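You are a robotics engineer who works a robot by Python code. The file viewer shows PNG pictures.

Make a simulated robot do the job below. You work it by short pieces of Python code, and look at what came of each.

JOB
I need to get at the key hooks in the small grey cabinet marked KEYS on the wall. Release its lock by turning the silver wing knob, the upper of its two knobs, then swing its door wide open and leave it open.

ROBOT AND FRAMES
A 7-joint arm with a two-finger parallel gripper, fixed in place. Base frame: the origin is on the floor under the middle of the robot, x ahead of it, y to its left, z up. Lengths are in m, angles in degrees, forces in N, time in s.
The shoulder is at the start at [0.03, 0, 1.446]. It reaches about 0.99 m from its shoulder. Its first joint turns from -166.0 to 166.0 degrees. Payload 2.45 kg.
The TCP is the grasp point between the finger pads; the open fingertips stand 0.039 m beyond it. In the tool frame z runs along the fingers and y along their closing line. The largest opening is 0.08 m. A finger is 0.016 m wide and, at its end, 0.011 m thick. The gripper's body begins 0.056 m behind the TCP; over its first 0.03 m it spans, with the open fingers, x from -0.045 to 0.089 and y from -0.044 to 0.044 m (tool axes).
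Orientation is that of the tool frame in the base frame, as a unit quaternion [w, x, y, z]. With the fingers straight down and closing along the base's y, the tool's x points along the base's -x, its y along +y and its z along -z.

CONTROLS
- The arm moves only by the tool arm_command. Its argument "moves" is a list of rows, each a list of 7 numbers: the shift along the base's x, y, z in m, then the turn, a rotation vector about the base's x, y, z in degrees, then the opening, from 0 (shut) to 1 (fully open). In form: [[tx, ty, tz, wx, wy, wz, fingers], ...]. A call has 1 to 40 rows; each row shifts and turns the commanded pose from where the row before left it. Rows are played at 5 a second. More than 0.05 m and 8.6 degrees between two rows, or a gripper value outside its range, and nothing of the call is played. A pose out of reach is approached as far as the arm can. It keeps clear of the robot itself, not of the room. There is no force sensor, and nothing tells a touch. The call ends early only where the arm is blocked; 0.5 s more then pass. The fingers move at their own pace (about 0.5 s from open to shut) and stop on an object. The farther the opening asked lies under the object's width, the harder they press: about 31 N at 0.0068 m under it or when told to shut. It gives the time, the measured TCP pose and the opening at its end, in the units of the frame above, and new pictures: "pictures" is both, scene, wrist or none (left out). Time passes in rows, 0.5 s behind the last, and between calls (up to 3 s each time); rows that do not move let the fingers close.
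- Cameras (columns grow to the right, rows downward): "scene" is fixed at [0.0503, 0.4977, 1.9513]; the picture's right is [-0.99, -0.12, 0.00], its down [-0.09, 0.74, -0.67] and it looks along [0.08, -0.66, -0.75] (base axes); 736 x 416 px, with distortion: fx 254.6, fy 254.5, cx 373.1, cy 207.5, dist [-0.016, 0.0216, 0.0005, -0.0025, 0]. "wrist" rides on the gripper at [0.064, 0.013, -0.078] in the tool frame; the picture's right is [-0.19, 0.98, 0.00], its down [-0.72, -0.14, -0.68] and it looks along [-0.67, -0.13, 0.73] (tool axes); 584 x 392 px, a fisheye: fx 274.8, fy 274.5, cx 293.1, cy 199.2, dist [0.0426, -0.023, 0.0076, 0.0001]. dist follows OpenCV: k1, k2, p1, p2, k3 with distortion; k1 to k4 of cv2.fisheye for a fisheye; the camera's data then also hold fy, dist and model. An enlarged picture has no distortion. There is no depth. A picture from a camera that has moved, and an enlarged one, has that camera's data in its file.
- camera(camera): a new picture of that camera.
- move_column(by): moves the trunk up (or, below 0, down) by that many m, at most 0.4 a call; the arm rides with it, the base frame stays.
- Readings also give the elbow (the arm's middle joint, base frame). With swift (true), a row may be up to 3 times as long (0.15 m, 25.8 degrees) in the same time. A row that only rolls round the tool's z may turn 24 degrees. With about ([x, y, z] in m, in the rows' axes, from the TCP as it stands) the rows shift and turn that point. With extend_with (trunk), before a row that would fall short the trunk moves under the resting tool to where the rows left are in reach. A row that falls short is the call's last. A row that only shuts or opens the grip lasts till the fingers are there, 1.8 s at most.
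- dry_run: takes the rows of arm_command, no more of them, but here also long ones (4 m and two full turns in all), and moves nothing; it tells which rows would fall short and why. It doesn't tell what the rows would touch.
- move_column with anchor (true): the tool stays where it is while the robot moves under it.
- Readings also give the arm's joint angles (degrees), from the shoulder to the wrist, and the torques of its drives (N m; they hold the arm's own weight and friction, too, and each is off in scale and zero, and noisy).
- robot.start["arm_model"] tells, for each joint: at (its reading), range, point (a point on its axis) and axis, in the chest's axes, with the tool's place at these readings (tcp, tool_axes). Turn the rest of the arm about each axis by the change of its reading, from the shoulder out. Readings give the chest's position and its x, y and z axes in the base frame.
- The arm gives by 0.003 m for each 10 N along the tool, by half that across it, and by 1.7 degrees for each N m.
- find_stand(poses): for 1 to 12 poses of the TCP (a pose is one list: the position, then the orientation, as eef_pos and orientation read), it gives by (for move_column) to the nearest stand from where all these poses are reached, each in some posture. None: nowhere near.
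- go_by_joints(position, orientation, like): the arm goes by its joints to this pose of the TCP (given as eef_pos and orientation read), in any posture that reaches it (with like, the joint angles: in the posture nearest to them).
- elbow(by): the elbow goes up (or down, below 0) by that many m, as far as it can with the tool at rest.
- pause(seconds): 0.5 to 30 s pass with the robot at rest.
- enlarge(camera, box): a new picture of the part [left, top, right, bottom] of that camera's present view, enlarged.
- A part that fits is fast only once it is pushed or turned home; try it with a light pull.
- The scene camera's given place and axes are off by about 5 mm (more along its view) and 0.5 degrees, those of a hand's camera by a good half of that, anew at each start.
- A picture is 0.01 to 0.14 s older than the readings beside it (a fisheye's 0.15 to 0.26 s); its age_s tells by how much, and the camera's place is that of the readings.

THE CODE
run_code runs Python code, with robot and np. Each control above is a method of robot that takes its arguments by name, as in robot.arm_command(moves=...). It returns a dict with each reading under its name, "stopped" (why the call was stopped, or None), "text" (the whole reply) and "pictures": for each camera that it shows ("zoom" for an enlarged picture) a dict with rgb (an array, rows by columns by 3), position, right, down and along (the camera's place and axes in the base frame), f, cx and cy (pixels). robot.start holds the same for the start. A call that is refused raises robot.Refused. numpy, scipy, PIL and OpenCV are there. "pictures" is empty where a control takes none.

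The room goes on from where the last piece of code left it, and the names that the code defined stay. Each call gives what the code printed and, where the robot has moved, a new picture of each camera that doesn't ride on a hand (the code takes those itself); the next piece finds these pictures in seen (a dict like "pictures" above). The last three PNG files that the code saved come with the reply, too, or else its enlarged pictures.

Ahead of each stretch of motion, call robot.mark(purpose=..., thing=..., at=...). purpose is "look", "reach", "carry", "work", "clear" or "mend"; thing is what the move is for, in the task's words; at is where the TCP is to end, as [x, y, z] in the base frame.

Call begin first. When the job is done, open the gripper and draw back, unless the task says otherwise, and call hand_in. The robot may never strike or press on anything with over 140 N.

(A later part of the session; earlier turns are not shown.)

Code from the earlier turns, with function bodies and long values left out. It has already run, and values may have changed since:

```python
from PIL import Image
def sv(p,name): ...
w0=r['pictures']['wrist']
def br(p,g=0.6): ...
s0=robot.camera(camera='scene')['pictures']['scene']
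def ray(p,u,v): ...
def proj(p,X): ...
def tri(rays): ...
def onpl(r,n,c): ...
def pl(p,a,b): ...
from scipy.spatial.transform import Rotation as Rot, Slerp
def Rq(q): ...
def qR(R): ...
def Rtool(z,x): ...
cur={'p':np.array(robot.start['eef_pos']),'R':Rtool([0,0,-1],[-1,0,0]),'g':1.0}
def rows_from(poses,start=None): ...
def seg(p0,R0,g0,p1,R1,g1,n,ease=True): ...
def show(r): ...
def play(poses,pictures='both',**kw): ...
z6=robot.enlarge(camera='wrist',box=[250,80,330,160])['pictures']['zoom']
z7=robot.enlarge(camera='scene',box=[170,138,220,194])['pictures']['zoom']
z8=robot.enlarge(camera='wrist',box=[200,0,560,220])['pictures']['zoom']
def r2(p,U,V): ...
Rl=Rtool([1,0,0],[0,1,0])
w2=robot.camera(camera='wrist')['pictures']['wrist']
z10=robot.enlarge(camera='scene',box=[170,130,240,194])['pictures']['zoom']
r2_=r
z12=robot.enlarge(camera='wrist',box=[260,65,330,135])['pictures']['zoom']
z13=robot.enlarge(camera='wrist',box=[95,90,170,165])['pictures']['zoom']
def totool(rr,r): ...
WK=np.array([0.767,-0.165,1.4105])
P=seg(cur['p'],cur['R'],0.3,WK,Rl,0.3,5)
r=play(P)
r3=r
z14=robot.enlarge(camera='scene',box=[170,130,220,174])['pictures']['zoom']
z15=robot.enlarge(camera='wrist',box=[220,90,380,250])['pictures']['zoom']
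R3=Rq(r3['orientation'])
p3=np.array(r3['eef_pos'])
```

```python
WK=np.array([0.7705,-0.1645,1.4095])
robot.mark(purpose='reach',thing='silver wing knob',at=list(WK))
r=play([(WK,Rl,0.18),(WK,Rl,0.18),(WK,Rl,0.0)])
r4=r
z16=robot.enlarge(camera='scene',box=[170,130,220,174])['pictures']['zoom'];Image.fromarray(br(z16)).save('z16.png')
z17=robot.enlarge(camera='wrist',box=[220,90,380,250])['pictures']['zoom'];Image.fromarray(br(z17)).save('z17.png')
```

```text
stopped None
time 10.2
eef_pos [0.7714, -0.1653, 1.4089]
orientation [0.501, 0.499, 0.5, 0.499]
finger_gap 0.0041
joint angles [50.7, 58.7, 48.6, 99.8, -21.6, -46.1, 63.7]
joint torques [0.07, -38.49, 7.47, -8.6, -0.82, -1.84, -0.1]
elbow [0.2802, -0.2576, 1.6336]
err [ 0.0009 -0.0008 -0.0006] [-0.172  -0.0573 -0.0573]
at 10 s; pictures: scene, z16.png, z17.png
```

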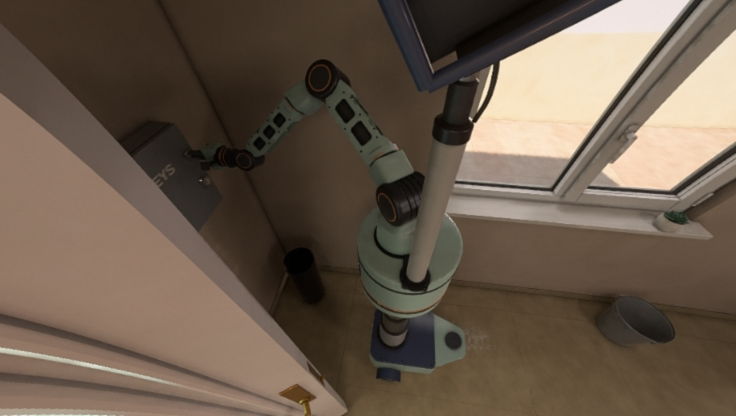

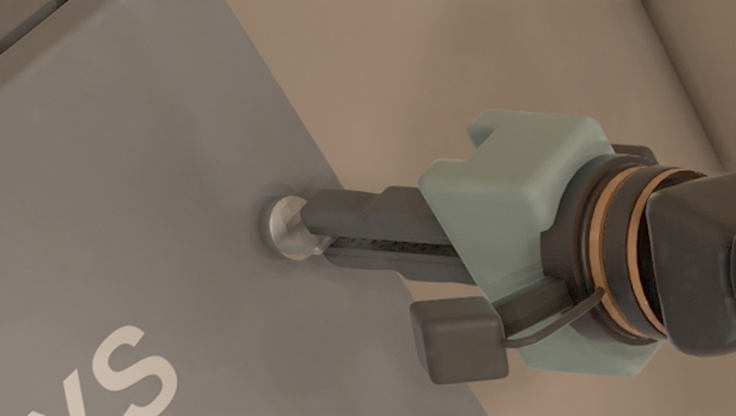

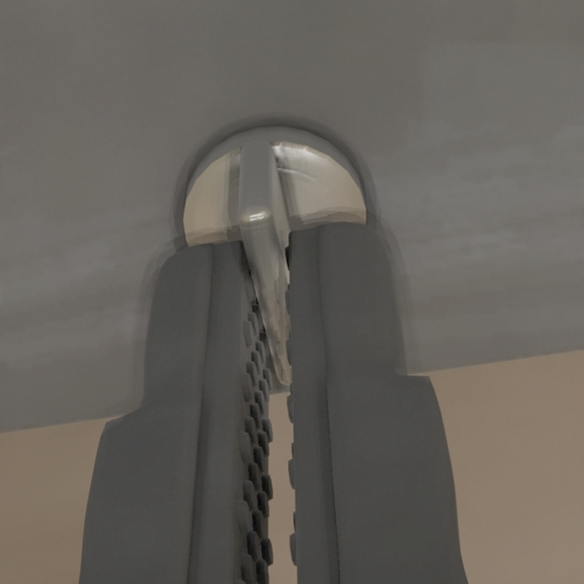

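```python
robot.mark(purpose='work',thing='silver wing knob',at=list(WK))
def Rw(a): return Rot.from_rotvec([-a,0,0],degrees=True)*Rl
r=play([(WK,Rw(a),0.0) for a in (4,8,12)])
z=robot.enlarge(camera='wrist',box=[220,90,380,250])['pictures']['zoom'];Image.fromarray(br(z)).save('z18.png')
```

```text
stopped None
time 11.3
eef_pos [0.771, -0.1652, 1.4093]
orientation [0.549, 0.447, 0.547, 0.446]
finger_gap 0.0041
joint angles [48.2, 56.3, 44.3, 100.0, -21.7, -47.4, 56.3]
joint torques [-1.05, -40.25, 7.59, -9.05, -1.12, -2.17, -0.16]
elbow [0.2841, -0.2441, 1.6487]
err [ 0.0005 -0.0007 -0.0002] [ 0.345 -0.075 -0.165]
at 11 s; pictures: scene, z18.png
```

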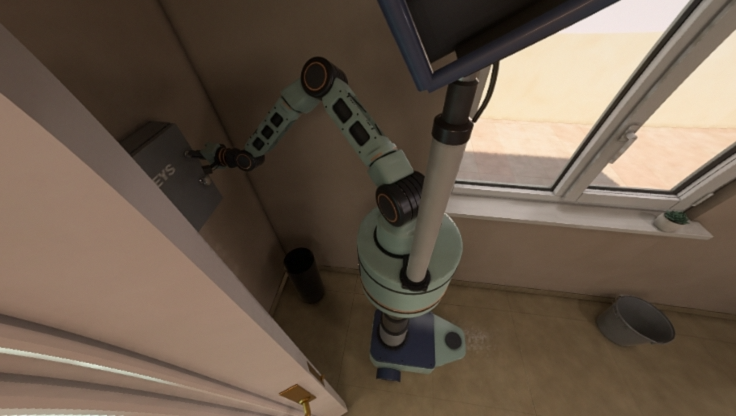

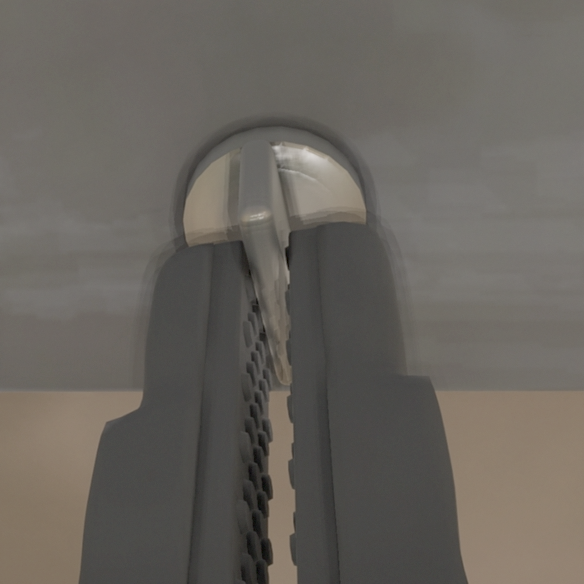

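```python
r=play([(WK,Rw(a),0.0) for a in (18,26,34,42,50,58,66,73,79,84)])
z=robot.enlarge(camera='wrist',box=[220,90,380,250])['pictures']['zoom'];Image.fromarray(br(z)).save('z18.png')
z=robot.enlarge(camera='scene',box=[150,115,240,200])['pictures']['zoom'];Image.fromarray(br(z)).save('z19.png')
```

```text
stopped None
time 13.9
eef_pos [0.7711, -0.1636, 1.4116]
orientation [0.707, 0.038, 0.705, 0.037]
finger_gap 0.0041
joint angles [30.6, 47.7, 18.5, 100.1, -21.5, -54.1, 4.9]
joint torques [0.26, -36.11, 0.67, -9.42, 0.1, -0.97, -0.15]
elbow [0.3147, -0.153, 1.6897]
err [0.0006 0.0009 0.0021] [ 0.0809 -0.1576 -0.0894]
at 14 s; pictures: scene, z18.png, z19.png
```

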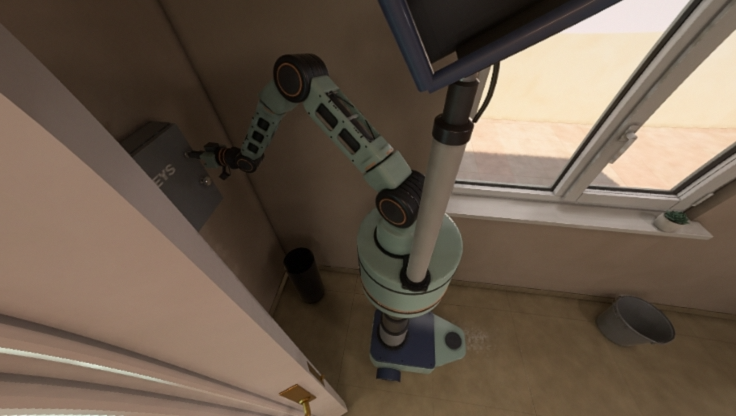

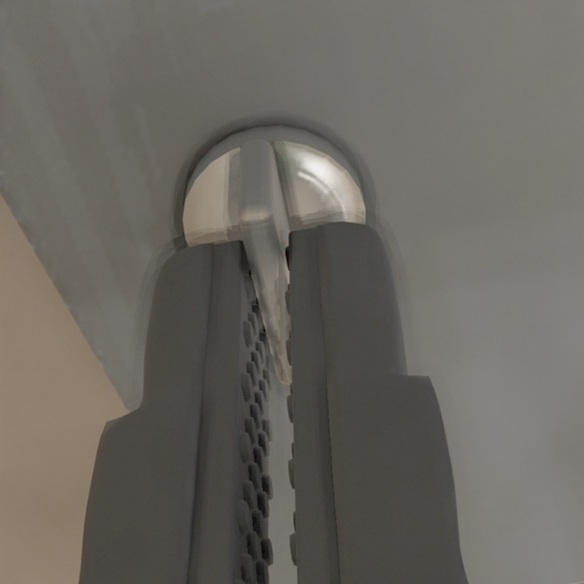

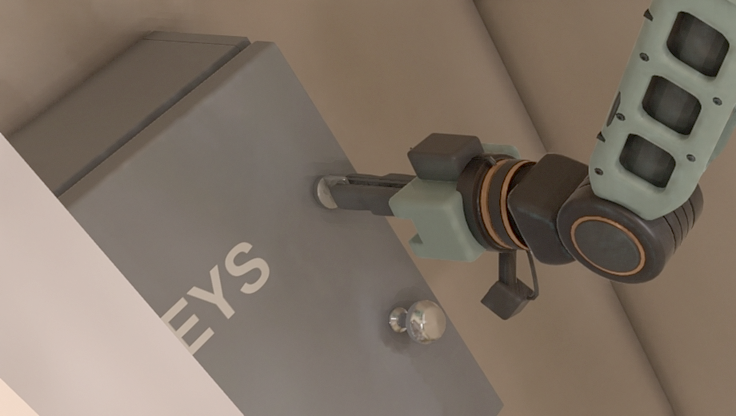

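```python
r=play([(WK,Rw(a),0.0) for a in (88,90)])
z=robot.enlarge(camera='wrist',box=[220,90,380,250])['pictures']['zoom'];Image.fromarray(br(z)).save('z18.png')
z20=robot.enlarge(camera='scene',box=[190,168,222,196])['pictures']['zoom'];Image.fromarray(br(z20)).save('z20.png')
w5=robot.camera(camera='wrist')['pictures']['wrist']
Image.fromarray(br(w5)).resize((1168,784),Image.LANCZOS).save('w5.png')
```

```text
stopped None
time 14.9
eef_pos [0.7715, -0.1635, 1.4117]
orientation [0.708, 0.0, 0.706, 0.0]
finger_gap 0.0041
joint angles [29.0, 47.3, 16.5, 100.0, -21.4, -54.4, 0.3]
joint torques [0.65, -35.03, -0.06, -9.51, 0.22, -0.79, -0.17]
elbow [0.3178, -0.1469, 1.6941]
err [0.001  0.001  0.0022] [-0.     -0.1621 -0.    ]
at 15 s; pictures: scene, z18.png, z20.png, w5.png
```

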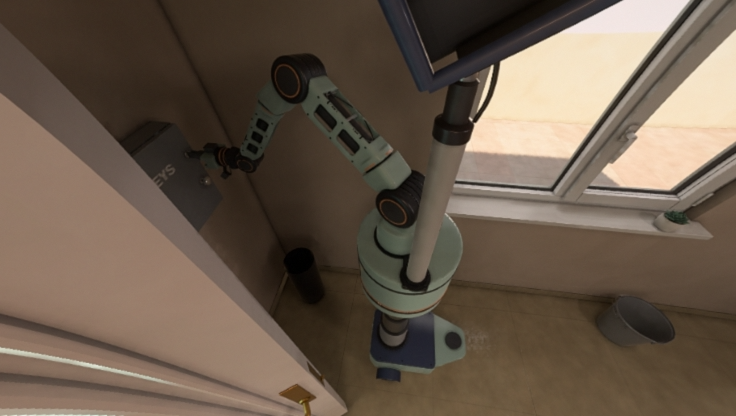

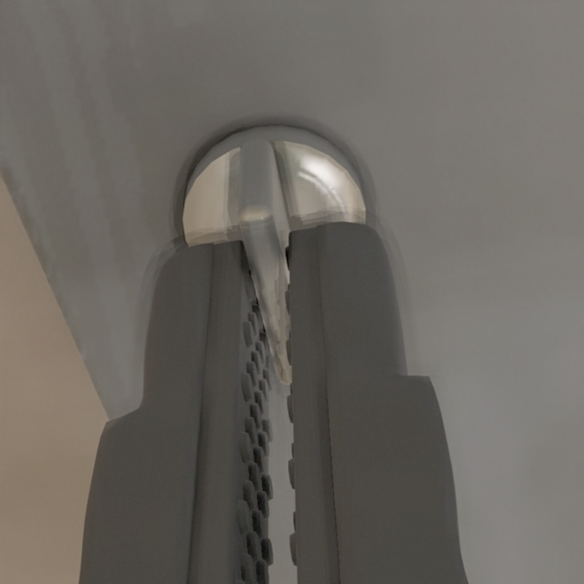

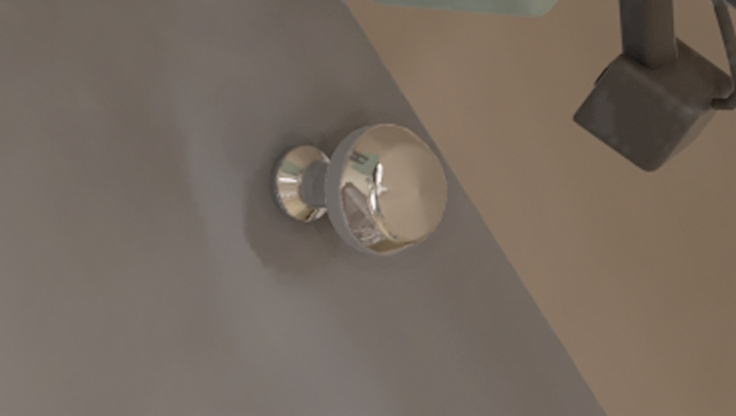

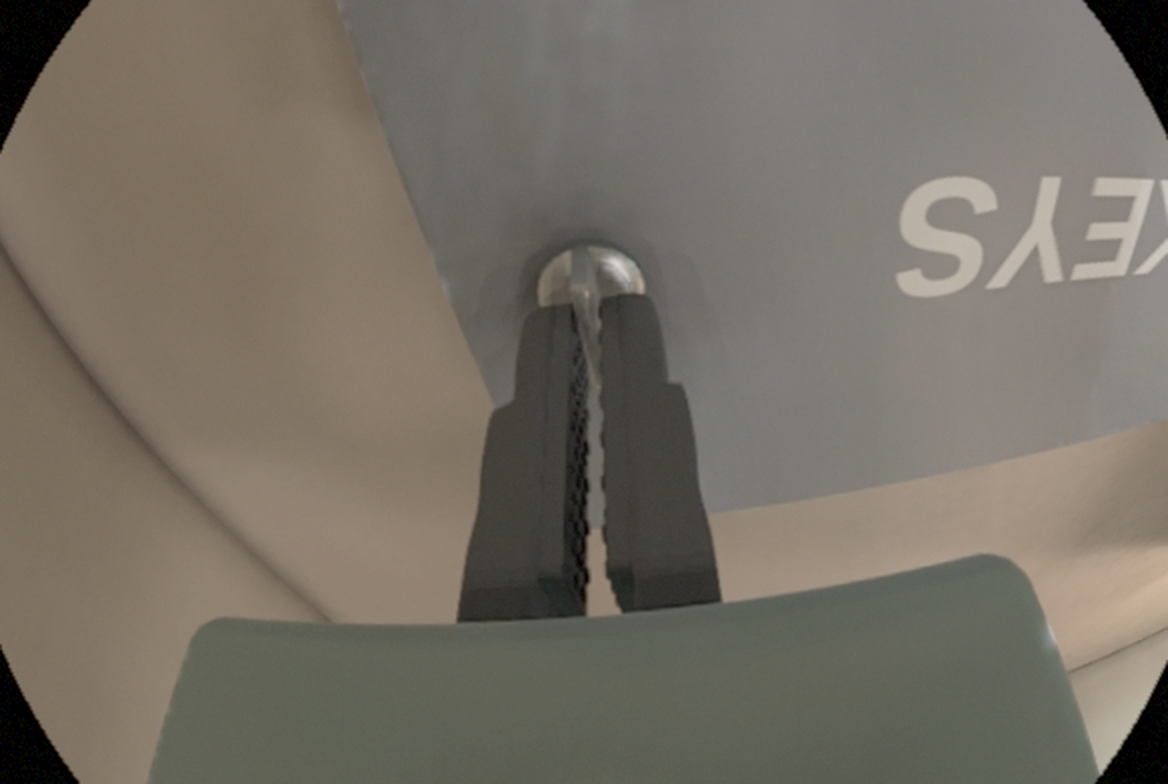

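```python
for nm,uv in [('base',(303,183)),('head',(386,189)),('apex',(420,187))]:
    print(nm,onpl(ray(z20,*uv),[0,1,0],-0.156))
o,d=ray(z20,386,124);o,d2=ray(z20,386,255);print('dia',np.linalg.norm(d-d2)*np.linalg.norm(np.array([0.778,-0.156,1.29])-o))
o,d=ray(z13,152,275);o,d2=ray(z13,455,425);print('dia',np.linalg.norm(d-d2)*np.linalg.norm(np.array([0.778,-0.156,1.294])-o))
print('apex',tri([ray(z13,272,385),ray(z8,68,270)]))
z21=robot.enlarge(camera='wrist',box=[200,0,340,30])['pictures']['zoom']
print('room door floor w0',[onpl(r2(w0,*uv),[0,0,1],0.01) for uv in [(822,92),(795,40),(772,2)]])
print('room door floor s',[onpl(r2(s0,*uv),[0,0,1],0.01) for uv in [(695,822),(688,800),(660,831)]])
for a,b in [((0,22),(300,330)),((0,92),(200,292))]:
    for uv in (a,b):
        o,d=ray(s0,*uv);print(uv,np.degrees(np.arctan2(d[1],d[0])))
zz=robot.enlarge(camera='scene',box=[250,330,400,416])['pictures']['zoom'];Image.fromarray(br(zz)).save('zd.png')
Image.fromarray(br(z21)).save('z21.png')
```

```text
base [ 0.8003 -0.156   1.2833]
head [ 0.777  -0.156   1.2838]
apex [ 0.7666 -0.156   1.2856]
dia 0.034021351961844415
dia 0.0343728571449005
apex (array([ 0.7722, -0.1562,  1.2939]), [np.float64(0.0006106126095955728), np.float64(0.0006106126095953772)])
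room door floor w0 [array([0.8652, 0.7207, 0.01  ]), array([0.7056, 0.6452, 0.01  ]), array([0.5928, 0.5875, 0.01  ])]
room door floor s [array([0.214 , 0.4085, 0.01  ]), array([0.2452, 0.3599, 0.01  ]), array([0.3126, 0.4405, 0.01  ])]
(0, 22) -33.999334489967985
(300, 330) -40.08120851406944
(0, 92) -28.771515588723098
(200, 292) -24.847338625074283
at 15 s; pictures: zd.png, z21.png
```

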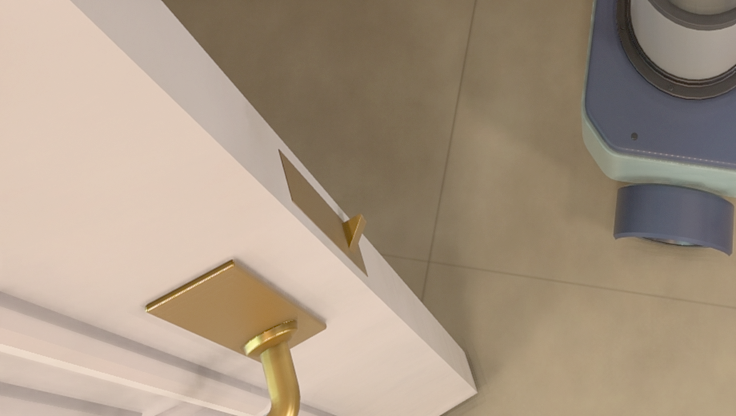

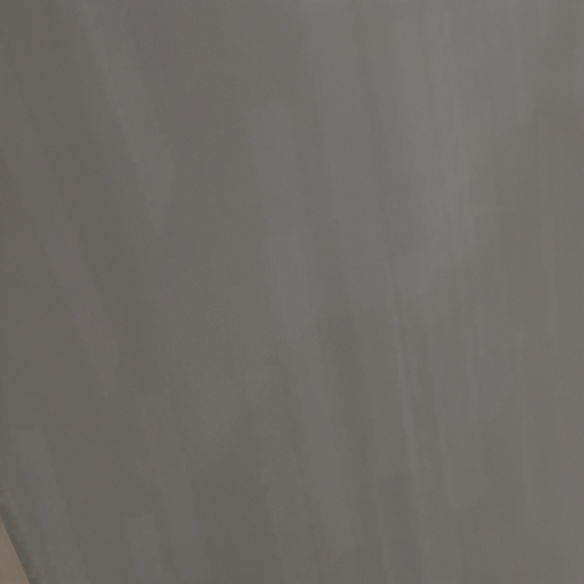

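```python
from scipy.interpolate import CubicSpline
KN=np.array([0.779,-0.156,1.2935]); H=np.array([0.812,0.099,0])
OFF=0.016   # contact point ahead of the TCP
def arc(th,yaw,H=None,K=None):
    H=globals()['H'] if H is None else H; K=KN if K is None else K
    c=H+Rot.from_rotvec([0,0,-th],degrees=True).apply(K-H)
    R=Rot.from_rotvec([0,0,-yaw],degrees=True)*Rl
    return c-R.apply([0,0,OFF]),R
rel=[(WK+[0,0,0.0005],Rw(90),0.15),(WK+[-0.008,0,0.001],Rw(90),0.22),(WK+[-0.026,0,0.001],Rw(90),0.32)]
way=[([0.728,-0.163,1.402],80,0.42),([0.718,-0.161,1.380],64,0.52),([0.714,-0.159,1.354],46,0.62),([0.714,-0.158,1.328],28,0.68),([0.717,-0.157,1.307],12,0.68),([0.724,-0.156,1.296],3,0.68),([0.733,-0.156,1.2935],0,0.68)]
way=[(np.array(p),Rw(a),g) for p,a,g in way]
test=rel+way+[(*arc(t,0.4*t),0) for t in range(0,111,10)]
print(robot.dry_run(moves=rows_from(test))['text'])
robot.mark(purpose='clear',thing='silver wing knob',at=list(rel[-1][0]))
r=play(rel,pictures='none')
z=robot.enlarge(camera='wrist',box=[220,60,380,220])['pictures']['zoom'];Image.fromarray(br(z)).save('z22.png')
```

```text
every row is in reach
stopped None
time 16.9
eef_pos [0.7457, -0.1656, 1.4115]
orientation [0.707, 0.001, 0.707, 0.0]
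finger_gap 0.0261
joint angles [30.2, 45.2, 16.2, 105.0, -21.7, -57.2, 0.1]
joint torques [0.49, -35.62, 0.99, -9.83, 0.0, -1.35, -0.1]
elbow [0.3038, -0.1502, 1.7072]
err [ 0.0012 -0.0011  0.001 ] [ 0.081  0.    -0.081]
at 17 s; pictures: scene, z22.png
```

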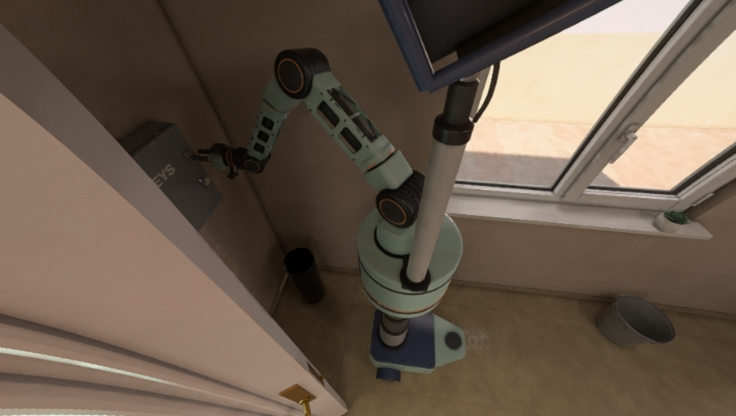

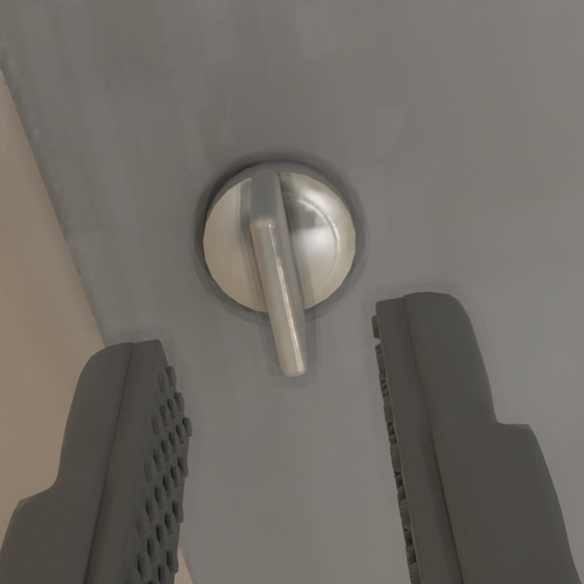

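```python
pts=np.array([cur['p']]+[w[0] for w in way]+[[0.745,-0.156,1.2935]])
s=np.r_[0,np.cumsum(np.linalg.norm(np.diff(pts,axis=0),axis=1))];cs=CubicSpline(s/s[-1],pts)
N=13;P=[]
for i in range(1,N+1):
    t=i/N; a=90*max(0,1-i/11.0)
    P.append((cs(t),Rw(a),min(0.68,0.32+0.06*i)))
for p,R,g in P: print(p,round(g,2))
robot.mark(purpose='reach',thing='round knob of the cabinet door',at=list(P[-1][0]))
r=play(P,pictures='none');r6=r
z23=robot.enlarge(camera='wrist',box=[180,60,420,300])['pictures']['zoom'];Image.fromarray(br(z23)).save('z23.png')
z24=robot.enlarge(camera='scene',box=[180,150,250,210])['pictures']['zoom'];Image.fromarray(br(z24)).save('z24.png')
```

```text
[ 0.7331 -0.1636  1.4065] 0.38
[ 0.7253 -0.1626  1.3984] 0.44
[ 0.7203 -0.1617  1.3879] 0.5
[ 0.7172 -0.1607  1.3765] 0.56
[ 0.7151 -0.1598  1.3651] 0.62
[ 0.714  -0.159   1.3536] 0.68
[ 0.7137 -0.1584  1.342 ] 0.68
[ 0.7139 -0.1581  1.3304] 0.68
[ 0.7146 -0.1577  1.3189] 0.68
[ 0.7169 -0.157   1.3074] 0.68
[ 0.7226 -0.1561  1.2971] 0.68
[ 0.7334 -0.156   1.2935] 0.68
[ 0.745  -0.156   1.2935] 0.68
stopped None
time 20.6
eef_pos [0.7467, -0.1552, 1.294]
orientation [0.5, 0.501, 0.5, 0.499]
finger_gap 0.0545
joint angles [47.8, 68.3, 41.7, 101.4, -27.2, -57.0, 63.5]
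joint torques [-0.1, -36.0, 5.65, -5.74, -0.7, -1.16, -0.1]
elbow [0.3109, -0.2718, 1.5681]
err [0.0017 0.0008 0.0005] [ 0.      0.1146 -0.1146]
at 21 s; pictures: scene, z23.png, z24.png
```

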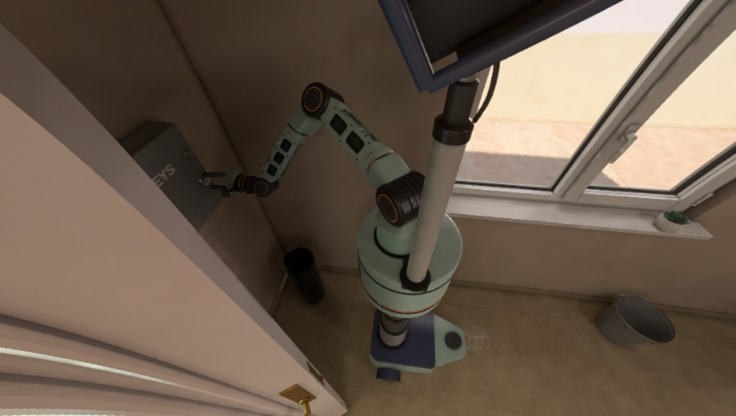

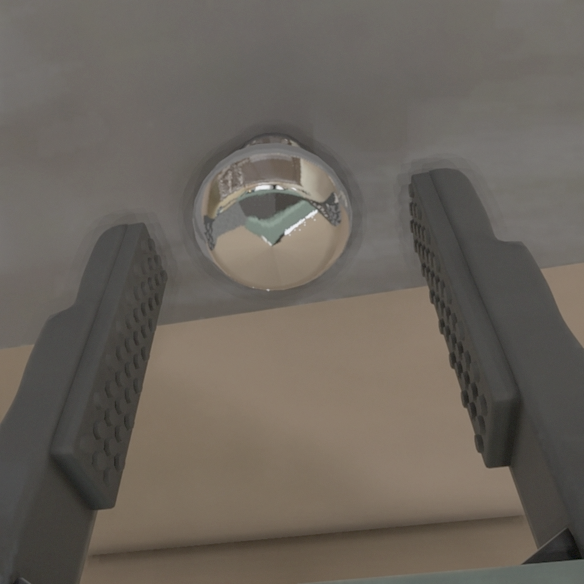

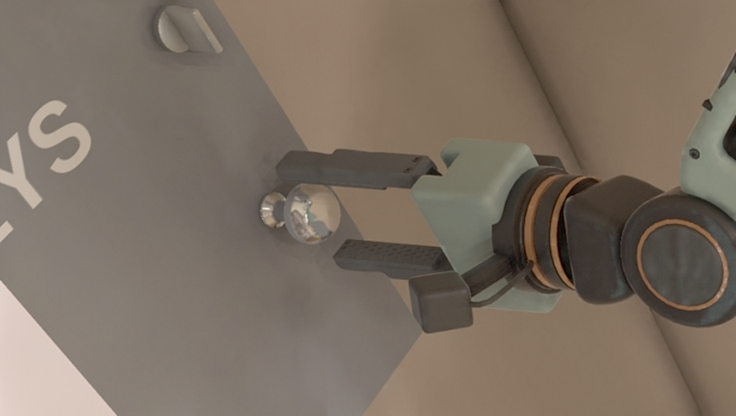

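```python
print('head',tri([ray(z23,272,217),ray(z8,72,270),ray(z13,305,343)]))
print('apex',tri([ray(z23,274,245),ray(z13,272,385),ray(z8,68,270)]))
o,d=ray(z23,193,228);o,d2=ray(z23,352,207);ang=np.arccos(d@d2);m=(d+d2)/np.linalg.norm(d+d2)
print('by size',o+m*0.017/np.sin(ang/2))
print('tips',onpl(ray(z24,277,168),[0,1,0],-0.155),onpl(ray(z24,334,257),[0,1,0],-0.155),onpl(ray(z24,313,213),[0,1,0],-0.156))
```

```text
head (array([ 0.7789, -0.1547,  1.2954]), [np.float64(0.0011807512716554807), np.float64(0.0018445577437458196), np.float64(0.0007560827366681756)])
apex (array([ 0.7702, -0.1562,  1.2953]), [np.float64(0.0014138085097430788), np.float64(0.0004453433437882447), np.float64(0.0016615438073464435)])
by size [ 0.7773 -0.1548  1.2965]
tips [ 0.7807 -0.155   1.3171] [ 0.7815 -0.155   1.25  ] [ 0.7777 -0.156   1.2835]
at 21 s; pictures: none, as the robot has not moved
```

```python
KN=np.array([0.7775,-0.156,1.2938])
G,_=arc(0,0)
robot.mark(purpose='reach',thing='round knob of the cabinet door',at=list(G))
r=play([((cur['p']+G)/2,Rl,0.62),(G,Rl,0.56),(G,Rl,0.5),(G,Rl,0.0)],pictures='none');r7=r
z25=robot.enlarge(camera='wrist',box=[180,60,420,300])['pictures']['zoom'];Image.fromarray(br(z25)).save('z25.png')
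z26=robot.enlarge(camera='scene',box=[120,110,260,240])['pictures']['zoom'];Image.fromarray(br(z26)).save('z26.png')
w7=robot.camera(camera='wrist')['pictures']['wrist']
Image.fromarray(br(w7)).resize((1168,784),Image.LANCZOS).save('w7.png')
```

```text
stopped None
time 22.1
eef_pos [0.7636, -0.1552, 1.2935]
orientation [0.5, 0.501, 0.501, 0.498]
finger_gap 0.0336
joint angles [46.5, 69.2, 41.8, 98.3, -27.1, -55.2, 64.0]
joint torques [0.65, -38.03, 6.03, -5.98, -0.67, -1.43, -0.08]
elbow [0.3161, -0.2625, 1.5621]
err [ 0.0021  0.0008 -0.0003] [-0.1146  0.2292 -0.1146]
at 22 s; pictures: scene, z25.png, z26.png, w7.png
```

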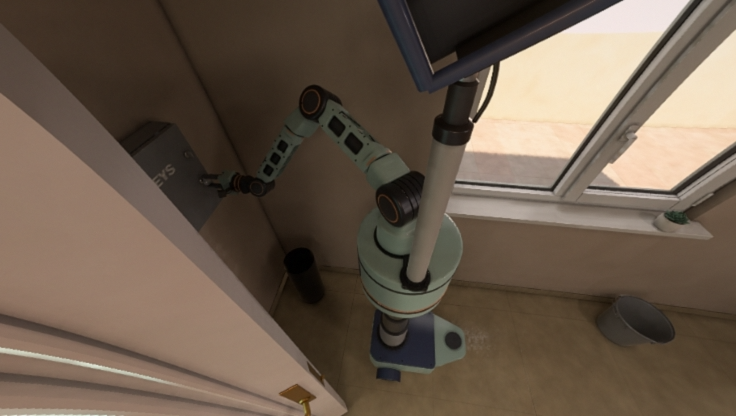

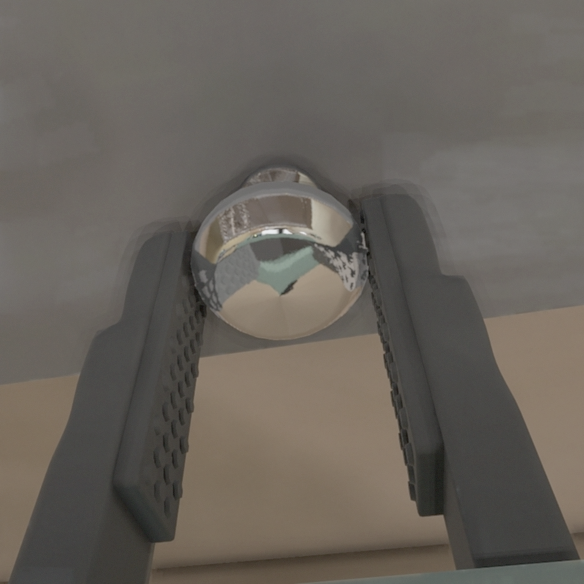

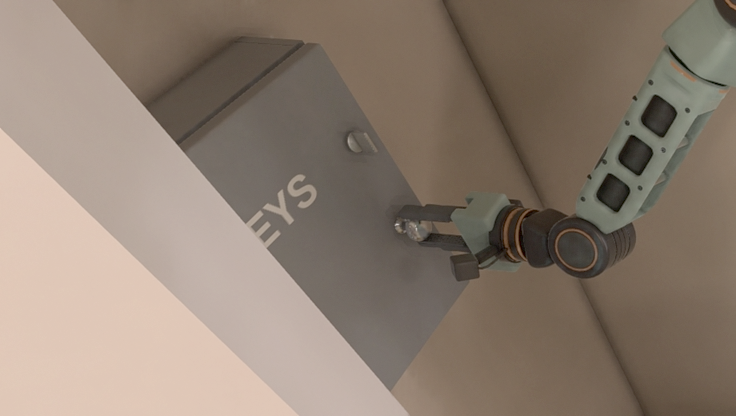

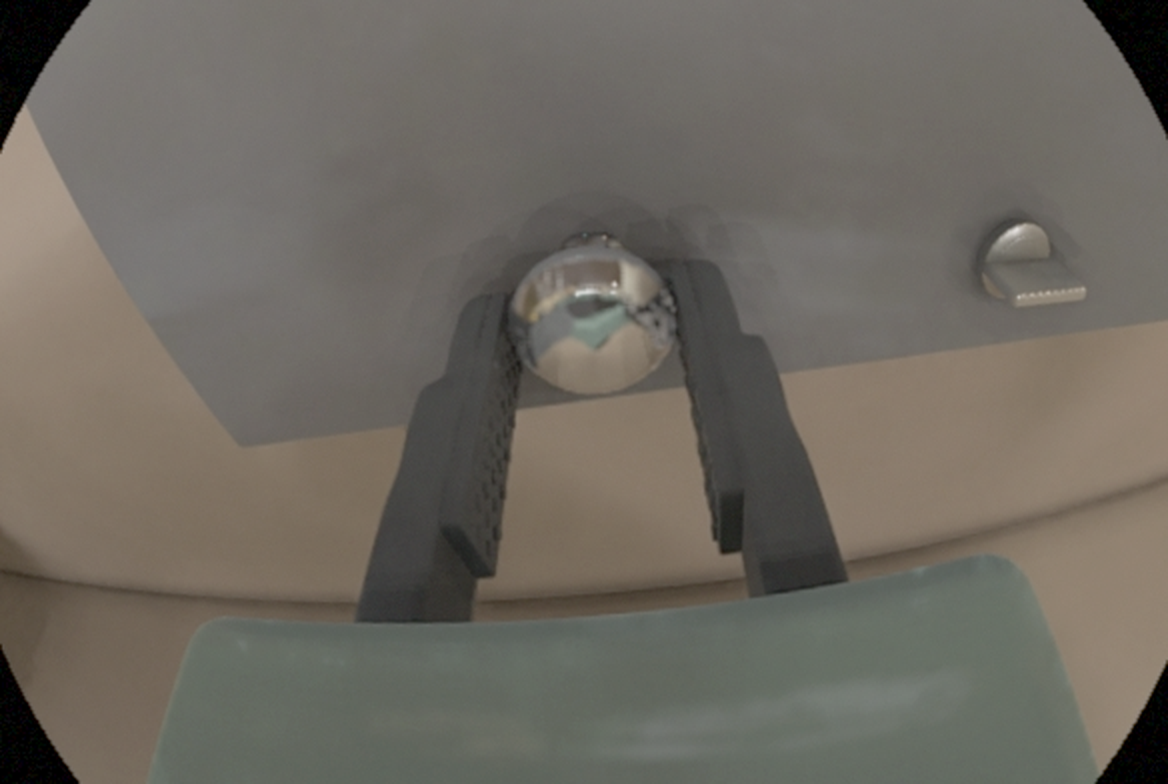

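```python
YF=0.4
robot.mark(purpose='work',thing='cabinet door',at=list(arc(100,40)[0]))
r=play([(*arc(t,YF*t),0.0) for t in (0.7,1.5)],pictures='none')
z=robot.enlarge(camera='wrist',box=[180,60,420,300])['pictures']['zoom'];Image.fromarray(br(z)).save('z27.png')
z=robot.enlarge(camera='scene',box=[120,110,260,240])['pictures']['zoom'];Image.fromarray(br(z)).save('z28.png')
```

```text
stopped None
time 22.9
eef_pos [0.7585, -0.1537, 1.2938]
orientation [0.502, 0.505, 0.498, 0.496]
finger_gap 0.0336
joint angles [46.7, 68.9, 41.8, 99.3, -26.1, -56.4, 63.3]
joint torques [2.66, -38.51, 4.87, -5.52, -0.24, -1.77, -0.13]
elbow [0.3156, -0.2655, 1.5675]
err [0.0037 0.0011 0.    ] [ 0.0588  0.286  -0.1445]
at 23 s; pictures: scene, z27.png, z28.png
```

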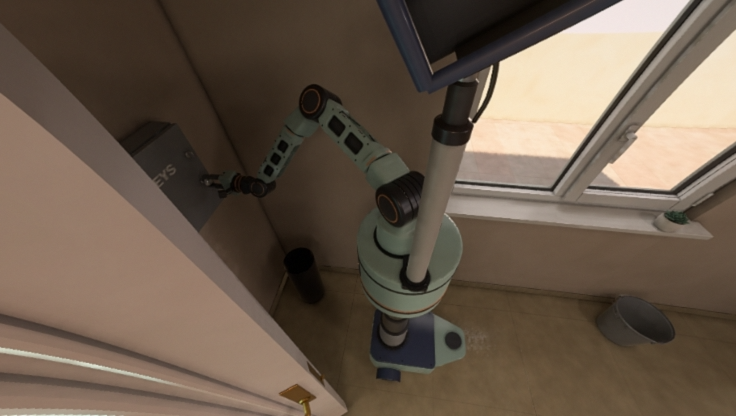

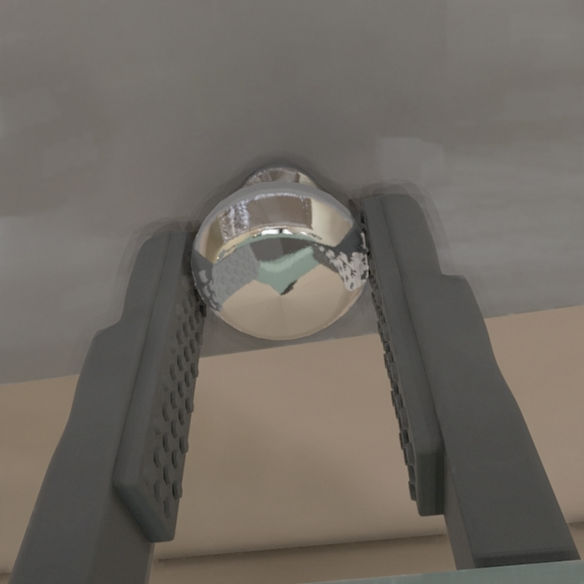

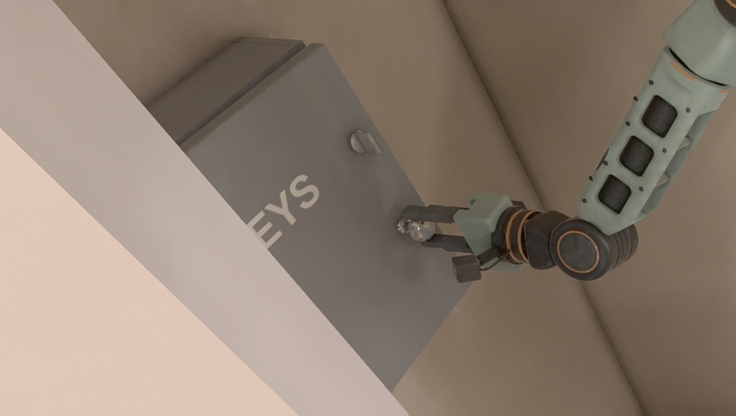

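```python
r=play([(*arc(t,YF*t),0.0) for t in (2.5,3.5)],pictures='none')
e=np.array(r['eef_pos'])-cur['p']
if e[0]<0.005 and r['finger_gap']>0.033:
    r=play([(*arc(t,YF*t),0.0) for t in (5.5,8.5,12,15.5,19,22,24)],pictures='none')
r8=r
z=robot.enlarge(camera='wrist',box=[180,60,420,300])['pictures']['zoom'];Image.fromarray(br(z)).save('z27.png')
z29=robot.enlarge(camera='scene',box=[120,110,260,240])['pictures']['zoom'];Image.fromarray(br(z29)).save('z29.png')
w8=robot.camera(camera='wrist')['pictures']['wrist']
Image.fromarray(br(w8)).resize((1168,784),Image.LANCZOS).save('w8.png')
```

```text
stopped None
time 23.9
eef_pos [0.7484, -0.1523, 1.2942]
orientation [0.507, 0.508, 0.493, 0.492]
finger_gap 0.0336
joint angles [47.1, 68.4, 41.8, 101.4, -24.9, -58.3, 62.3]
joint torques [2.73, -38.18, 4.89, -5.39, -0.2, -1.61, -0.21]
elbow [0.3154, -0.2659, 1.5657]
err [0.0024 0.0007 0.0004] [ 0.0014  0.1146 -0.3187]
stopped None
time 26.0
eef_pos [0.6605, -0.1201, 1.2937]
orientation [0.543, 0.543, 0.454, 0.453]
finger_gap 0.0336
joint angles [47.7, 65.7, 42.8, 119.2, -13.3, -77.4, 53.5]
joint torques [-1.83, -33.33, 7.45, -1.98, -2.18, -0.89, -0.18]
elbow [0.3073, -0.263, 1.5886]
err [-0.0005 -0.0028 -0.0001] [-0.0523  0.0619 -0.6644]
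at 26 s; pictures: scene, z27.png, z29.png, w8.png
```

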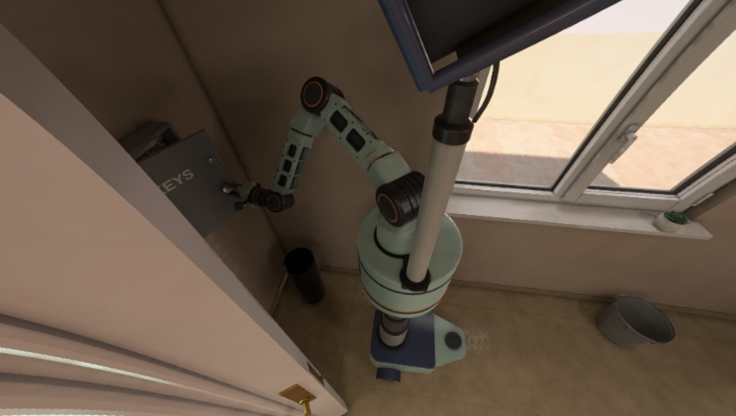

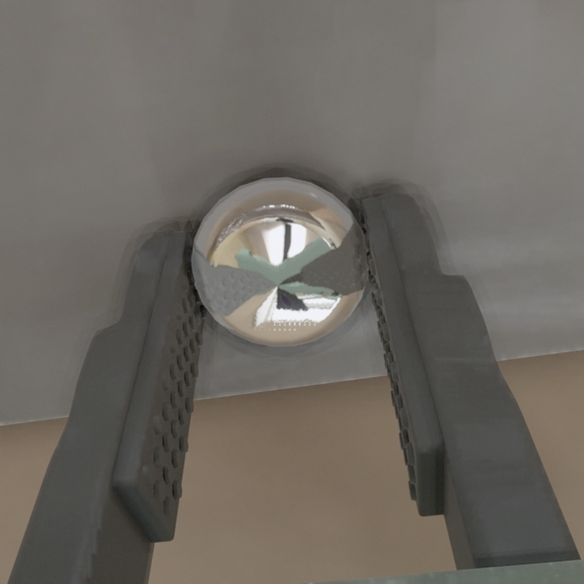

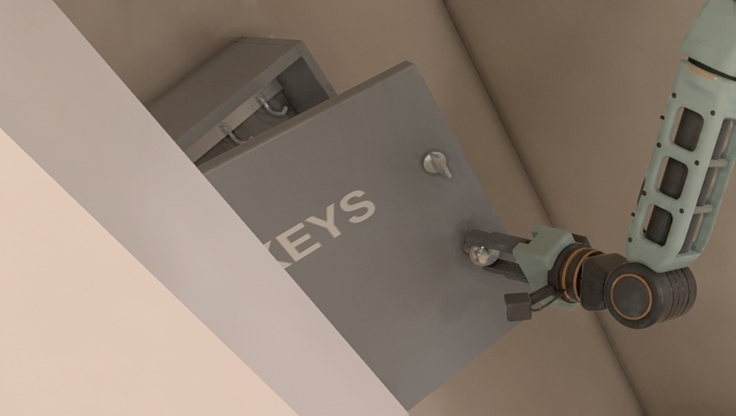

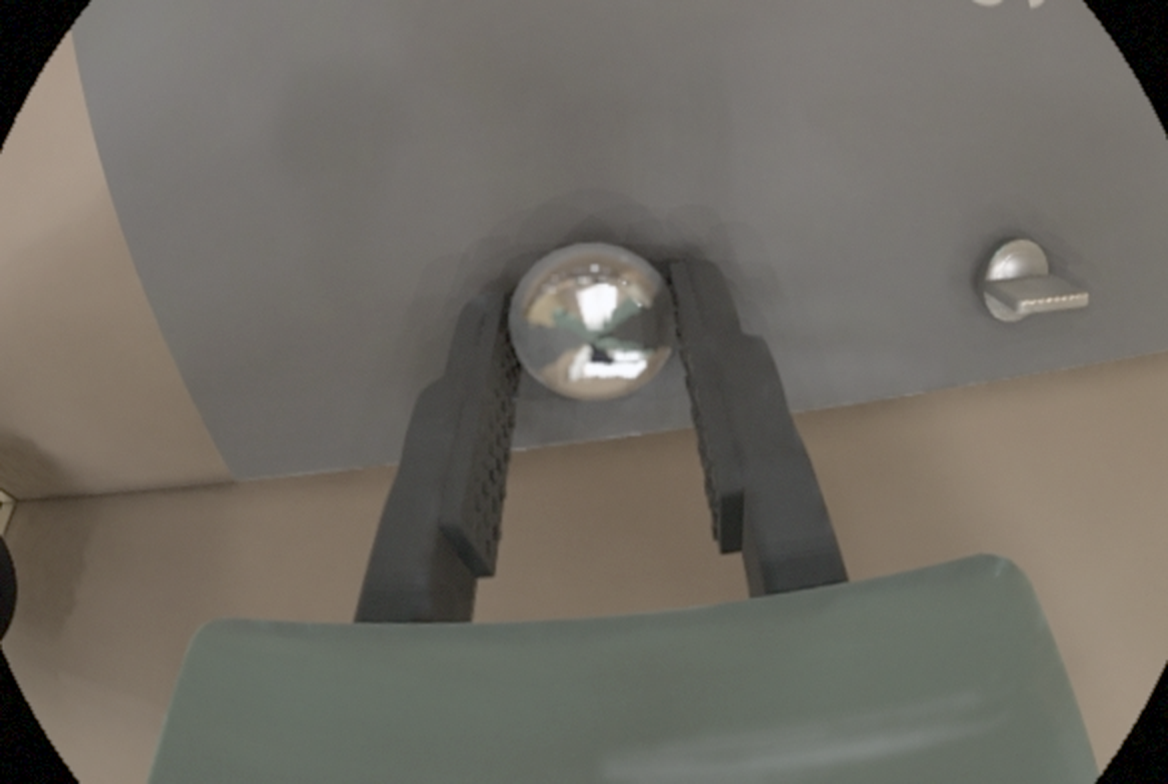

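```python
def cpt(r,off=0.0145): return np.array(r['eef_pos'])+Rq(r['orientation']).apply([0,0,off])
def edge(w,uvs,z=1.1616):
    Q=np.array([onpl(r2(w,*uv),[0,0,1],z) for uv in uvs]);d=Q[-1]-Q[0]
    return Q,np.degrees(np.arctan2(d[0],d[1]))
Q7,a7=edge(w7,[(241,446),(130,295),(28,108)]);Q8,a8=edge(w8,[(235,480),(140,280),(72,35)])
print(Q7,a7,Q8,a8)
def hinge(c0,c1,th):
    M=Rot.from_rotvec([0,0,-th],degrees=True).as_matrix()[:2,:2]
    return np.linalg.solve(np.eye(2)-M,c1[:2]-M@c0[:2])
c0,c1=cpt(r7),cpt(r8);print(c0,c1)
for th in (a8-a7,23.5,24,24.5): print(th,hinge(c0,c1,th),hinge(Q7[0],Q8[0],th))
for hx in (0.795,0.80,0.805,0.81):
    h=np.array([hx,0.099]);print(hx,np.linalg.norm(c0[:2]-h),np.linalg.norm(c1[:2]-h))
```

```text
[[ 0.7956 -0.1925  1.1616]
 [ 0.7953 -0.1263  1.1616]
 [ 0.7954 -0.0622  1.1616]] -0.10874070379139136 [[ 0.6754 -0.1653  1.1616]
 [ 0.7055 -0.098   1.1616]
 [ 0.739  -0.0242  1.1616]] 24.25410062740537
[ 0.7781 -0.1552  1.2934] [ 0.6748 -0.1227  1.2937]
24.362841331196762 [0.8018 0.1004] [0.7985 0.0997]
23.5 [0.8047 0.1094] [0.8009 0.1102]
24 [0.803  0.1041] [0.7994 0.104 ]
24.5 [0.8014 0.099 ] [0.7981 0.0981]
0.795 0.2547901661051911 0.25218931020456675
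0.8 0.2551705903780884 0.25461101479002984
0.805 0.2556482576586304 0.2571071557218165
0.81 0.2562226240867203 0.259675586442615
at 26 s; pictures: none, as the robot has not moved
```

```python
H=np.array([0.8005,0.0995,0]);KN=np.array([0.7772,-0.1555,1.2938]);OFF=0.0145
print(arc(24.3,9.6)[0],cur['p'])
print(robot.dry_run(moves=rows_from([(*arc(t,YF*t),0) for t in range(28,121,4)]))['text'])
r=play([(*arc(t,YF*t),0.0) for t in (26.5,30,34,38.5,43,47.5,52,56,59.5,62)],pictures='none');r9=r
z=robot.enlarge(camera='wrist',box=[180,60,420,300])['pictures']['zoom'];Image.fromarray(br(z)).save('z27.png')
z29=robot.enlarge(camera='scene',box=[120,110,320,290])['pictures']['zoom'];Image.fromarray(br(z29)).save('z29.png')
w9=robot.camera(camera='wrist')['pictures']['wrist']
Image.fromarray(br(w9)).resize((1168,784),Image.LANCZOS).save('w9.png')
print(np.linalg.norm(cpt(r)[:2]-H[:2]),np.linalg.norm(c0[:2]-H[:2]))
```

```text
[ 0.66   -0.1209  1.2938] [ 0.661  -0.1173  1.2938]
every row is in reach
stopped None
time 28.7
eef_pos [0.5544, 0.0063, 1.2939]
orientation [0.596, 0.596, 0.381, 0.38]
finger_gap 0.0336
joint angles [30.3, 69.7, 47.5, 133.2, 12.2, -114.9, 50.4]
joint torques [-0.38, -28.18, 4.22, 0.6, -0.64, -0.57, -0.03]
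elbow [0.3817, -0.1702, 1.5632]
err [ 0.0032 -0.0001  0.0001] [-0.0437  0.0683 -0.0898]
0.2532295948970678 0.255712063455612
at 29 s; pictures: scene, z27.png, z29.png, w9.png
```

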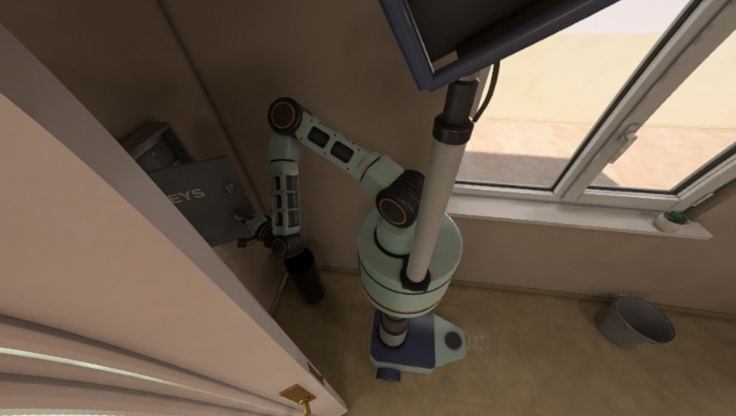

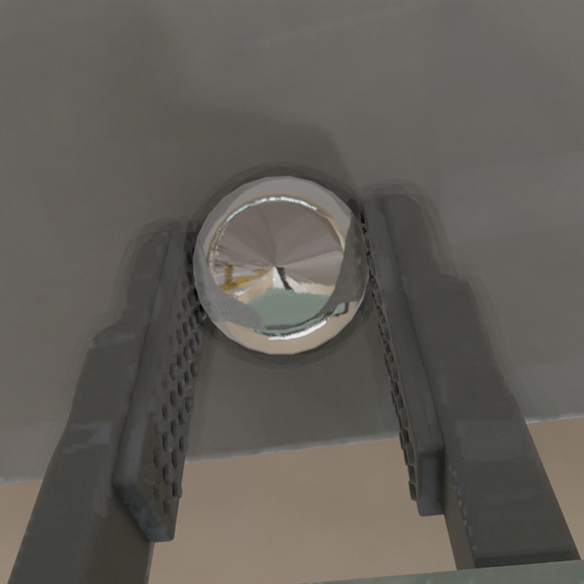

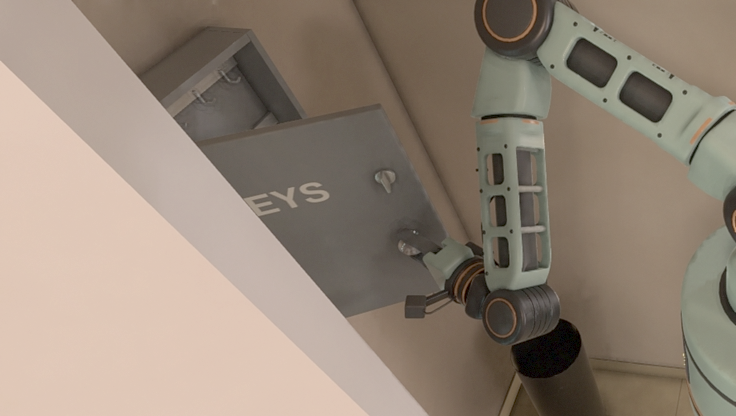

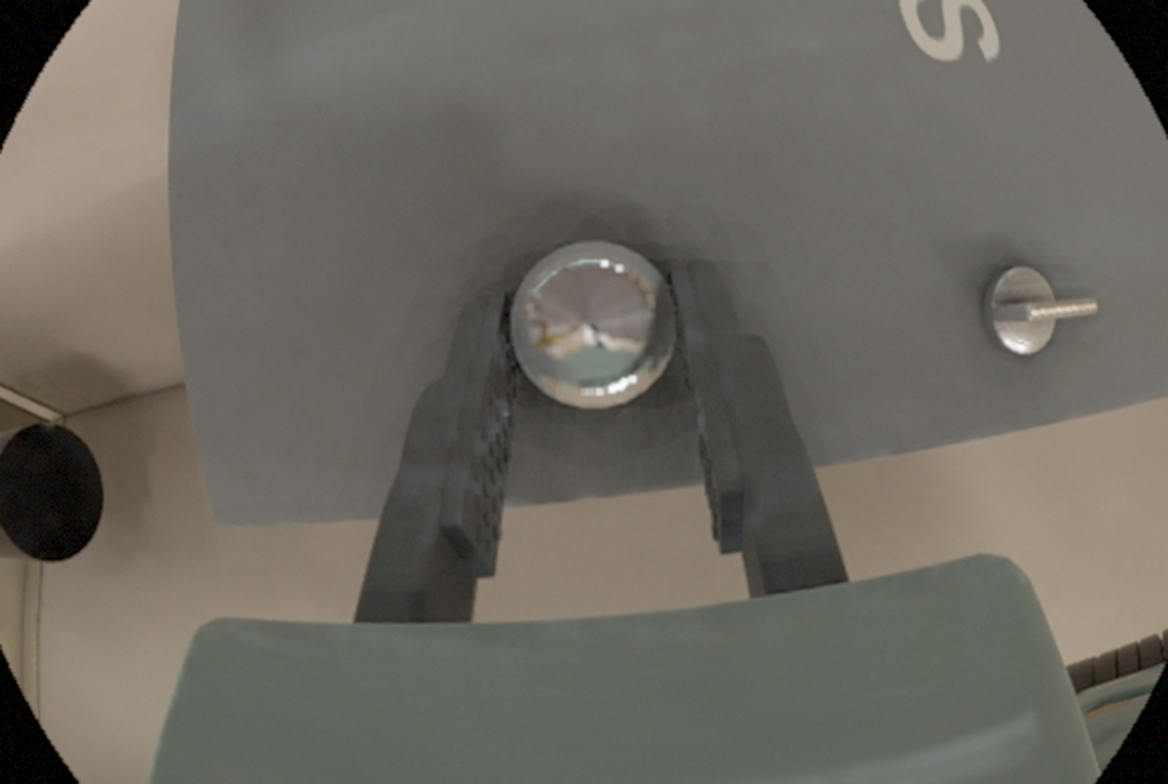

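```python
from scipy.optimize import least_squares
am=robot.start['arm_model'];chest=np.array(r9['chest position']);print(chest)
def fk(q):
    M=np.eye(3);t=np.zeros(3);pts=[]
    for i in range(7):
        p=np.array(am['point'][i]);a=np.array(am['axis'][i]);a=a/np.linalg.norm(a)
        pts.append(M@p+t+chest)
        Ri=Rot.from_rotvec(a*np.radians(q[i]-am['at'][i])).as_matrix()
        t=t+M@(p-Ri@p);M=M@Ri
    return M@np.array(am['tcp'])+t+chest,Rot.from_matrix(M@np.array(am['tool_axes']).T),pts
q9=np.array(r9['joint angles']);print(fk(q9)[0],fk(q9)[2][3],fk(q9)[2][5])
lo,hi=np.array(am['range']).T
def ik(p,R,q0):
    f=lambda q:np.r_[(fk(q)[0]-p)*1000,(fk(q)[1]*R.inv()).as_rotvec(degrees=True)*3,(q-q0)*0.02]
    s=least_squares(f,np.clip(q0,lo+.01,hi-.01),bounds=(lo,hi));return s.x,np.abs(s.fun[:6]).max()
for name,yf in [('0.4',lambda t:0.4*t),('const',lambda t:24.8),('slow',lambda t:24.8+0.15*(t-62))]:
    q=q9.copy();print(name)
    for t in range(66,111,4):
        q,e=ik(*arc(t,yf(t)),q)
        if t%8==6: print(t,q.round(0),fk(q)[2][3].round(2),fk(q)[2][5].round(2),round(e,2))
Q9,a9=edge(w9,[(216,524),(172,250),(178,5)]);print(Q9,a9,hinge(c0,cpt(r9),a9-a7))
```

```text
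[-0.0009 -0.0003  1.447 ]
[0.5525 0.0051 1.2945] [ 0.3797 -0.1719  1.5631] [0.368  0.0913 1.294 ]
0.4
70 [  14.   62.   38.  132.   31. -115.   66.] [ 0.4  -0.07  1.61] [0.36 0.14 1.29] 0.0
78 [   5.   61.   36.  129.   43. -115.   71.] [ 0.4  -0.01  1.62] [0.36 0.18 1.29] 0.0
86 [  -2.   61.   36.  124.   52. -115.   72.] [0.4  0.04 1.62] [0.36 0.23 1.29] 0.0
94 [  -8.   62.   36.  119.   58. -115.   70.] [0.4  0.07 1.61] [0.37 0.27 1.29] 0.0
102 [ -12.   63.   36.  111.   63. -115.   68.] [0.39 0.1  1.6 ] [0.39 0.32 1.29] 0.0
110 [ -16.   65.   35.  103.   66. -115.   64.] [0.39 0.13 1.59] [0.41 0.36 1.29] 0.0
const
70 [  17.   63.   40.  133.   25. -115.   63.] [ 0.4  -0.09  1.6 ] [0.35 0.13 1.29] 0.01
78 [   9.   62.   37.  132.   33. -115.   68.] [ 0.4  -0.03  1.61] [0.35 0.16 1.29] 0.0
86 [   3.   62.   37.  130.   38. -115.   69.] [0.4  0.   1.61] [0.35 0.2  1.29] 0.0
94 [  -1.   62.   38.  126.   42. -115.   67.] [0.4  0.03 1.61] [0.35 0.23 1.29] 0.0
102 [  -4.   64.   40.  121.   43. -115.   65.] [0.4  0.05 1.6 ] [0.36 0.27 1.29] 0.0
110 [  -7.   65.   40.  116.   44. -114.   62.] [0.4  0.07 1.59] [0.37 0.3  1.29] 0.0
slow
70 [  16.   63.   39.  133.   28. -115.   64.] [ 0.4  -0.08  1.61] [0.36 0.13 1.29] 0.01
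78 [   7.   61.   37.  131.   37. -115.   69.] [ 0.4  -0.02  1.61] [0.35 0.17 1.29] 0.0
86 [   1.   61.   36.  128.   44. -115.   70.] [0.4  0.02 1.61] [0.35 0.21 1.29] 0.0
94 [  -4.   62.   37.  123.   48. -115.   69.] [0.4  0.05 1.61] [0.36 0.25 1.29] 0.0
102 [  -7.   63.   38.  118.   51. -115.   66.] [0.4  0.07 1.6 ] [0.37 0.29 1.29] 0.0
110 [ -11.   65.   39.  111.   53. -115.   63.] [0.4  0.09 1.59] [0.38 0.32 1.29] 0.0
[[ 0.5401 -0.0351  1.1616]
 [ 0.6205  0.0074  1.1616]
 [ 0.7069  0.0549  1.1616]] 61.653416293560774 [0.8028 0.0985]
at 29 s; pictures: none, as the robot has not moved
```

```python
H=np.array([0.8018,0.099,0]);KN=np.array([0.7772,-0.1553,1.2938])
yf=lambda t:24.8+0.1*max(0,t-70)
P=[(*arc(t,yf(t)),0.0) for t in (63.5,65.5,68,71,74.5,78,81.5,85,88)]
print(robot.dry_run(moves=rows_from(P))['text'])
r=play(P,pictures='none');r10=r
z29=robot.enlarge(camera='scene',box=[120,110,320,290])['pictures']['zoom'];Image.fromarray(br(z29)).save('z29.png')
w10=robot.camera(camera='wrist')['pictures']['wrist']
Image.fromarray(br(w10)).resize((1168,784),Image.LANCZOS).save('w10.png')
print(np.linalg.norm(cpt(r)[:2]-H[:2]),np.linalg.norm(c0[:2]-H[:2]))
```

```text
every row is in reach
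stopped None
time 30.9
eef_pos [0.5345, 0.1201, 1.294]
orientation [0.602, 0.603, 0.37, 0.369]
finger_gap 0.0336
joint angles [-2.3, 59.3, 33.7, 127.9, 44.9, -112.3, 71.8]
joint torques [0.04, -36.11, 2.58, -4.19, -1.37, -2.05, -0.13]
elbow [0.3945, 0.0358, 1.6256]
err [ 0.0007 -0.0011  0.0002] [ 0.0264  0.1116 -0.3603]
0.2547902876672868 0.2553313743273612
at 31 s; pictures: scene, z29.png, w10.png
```

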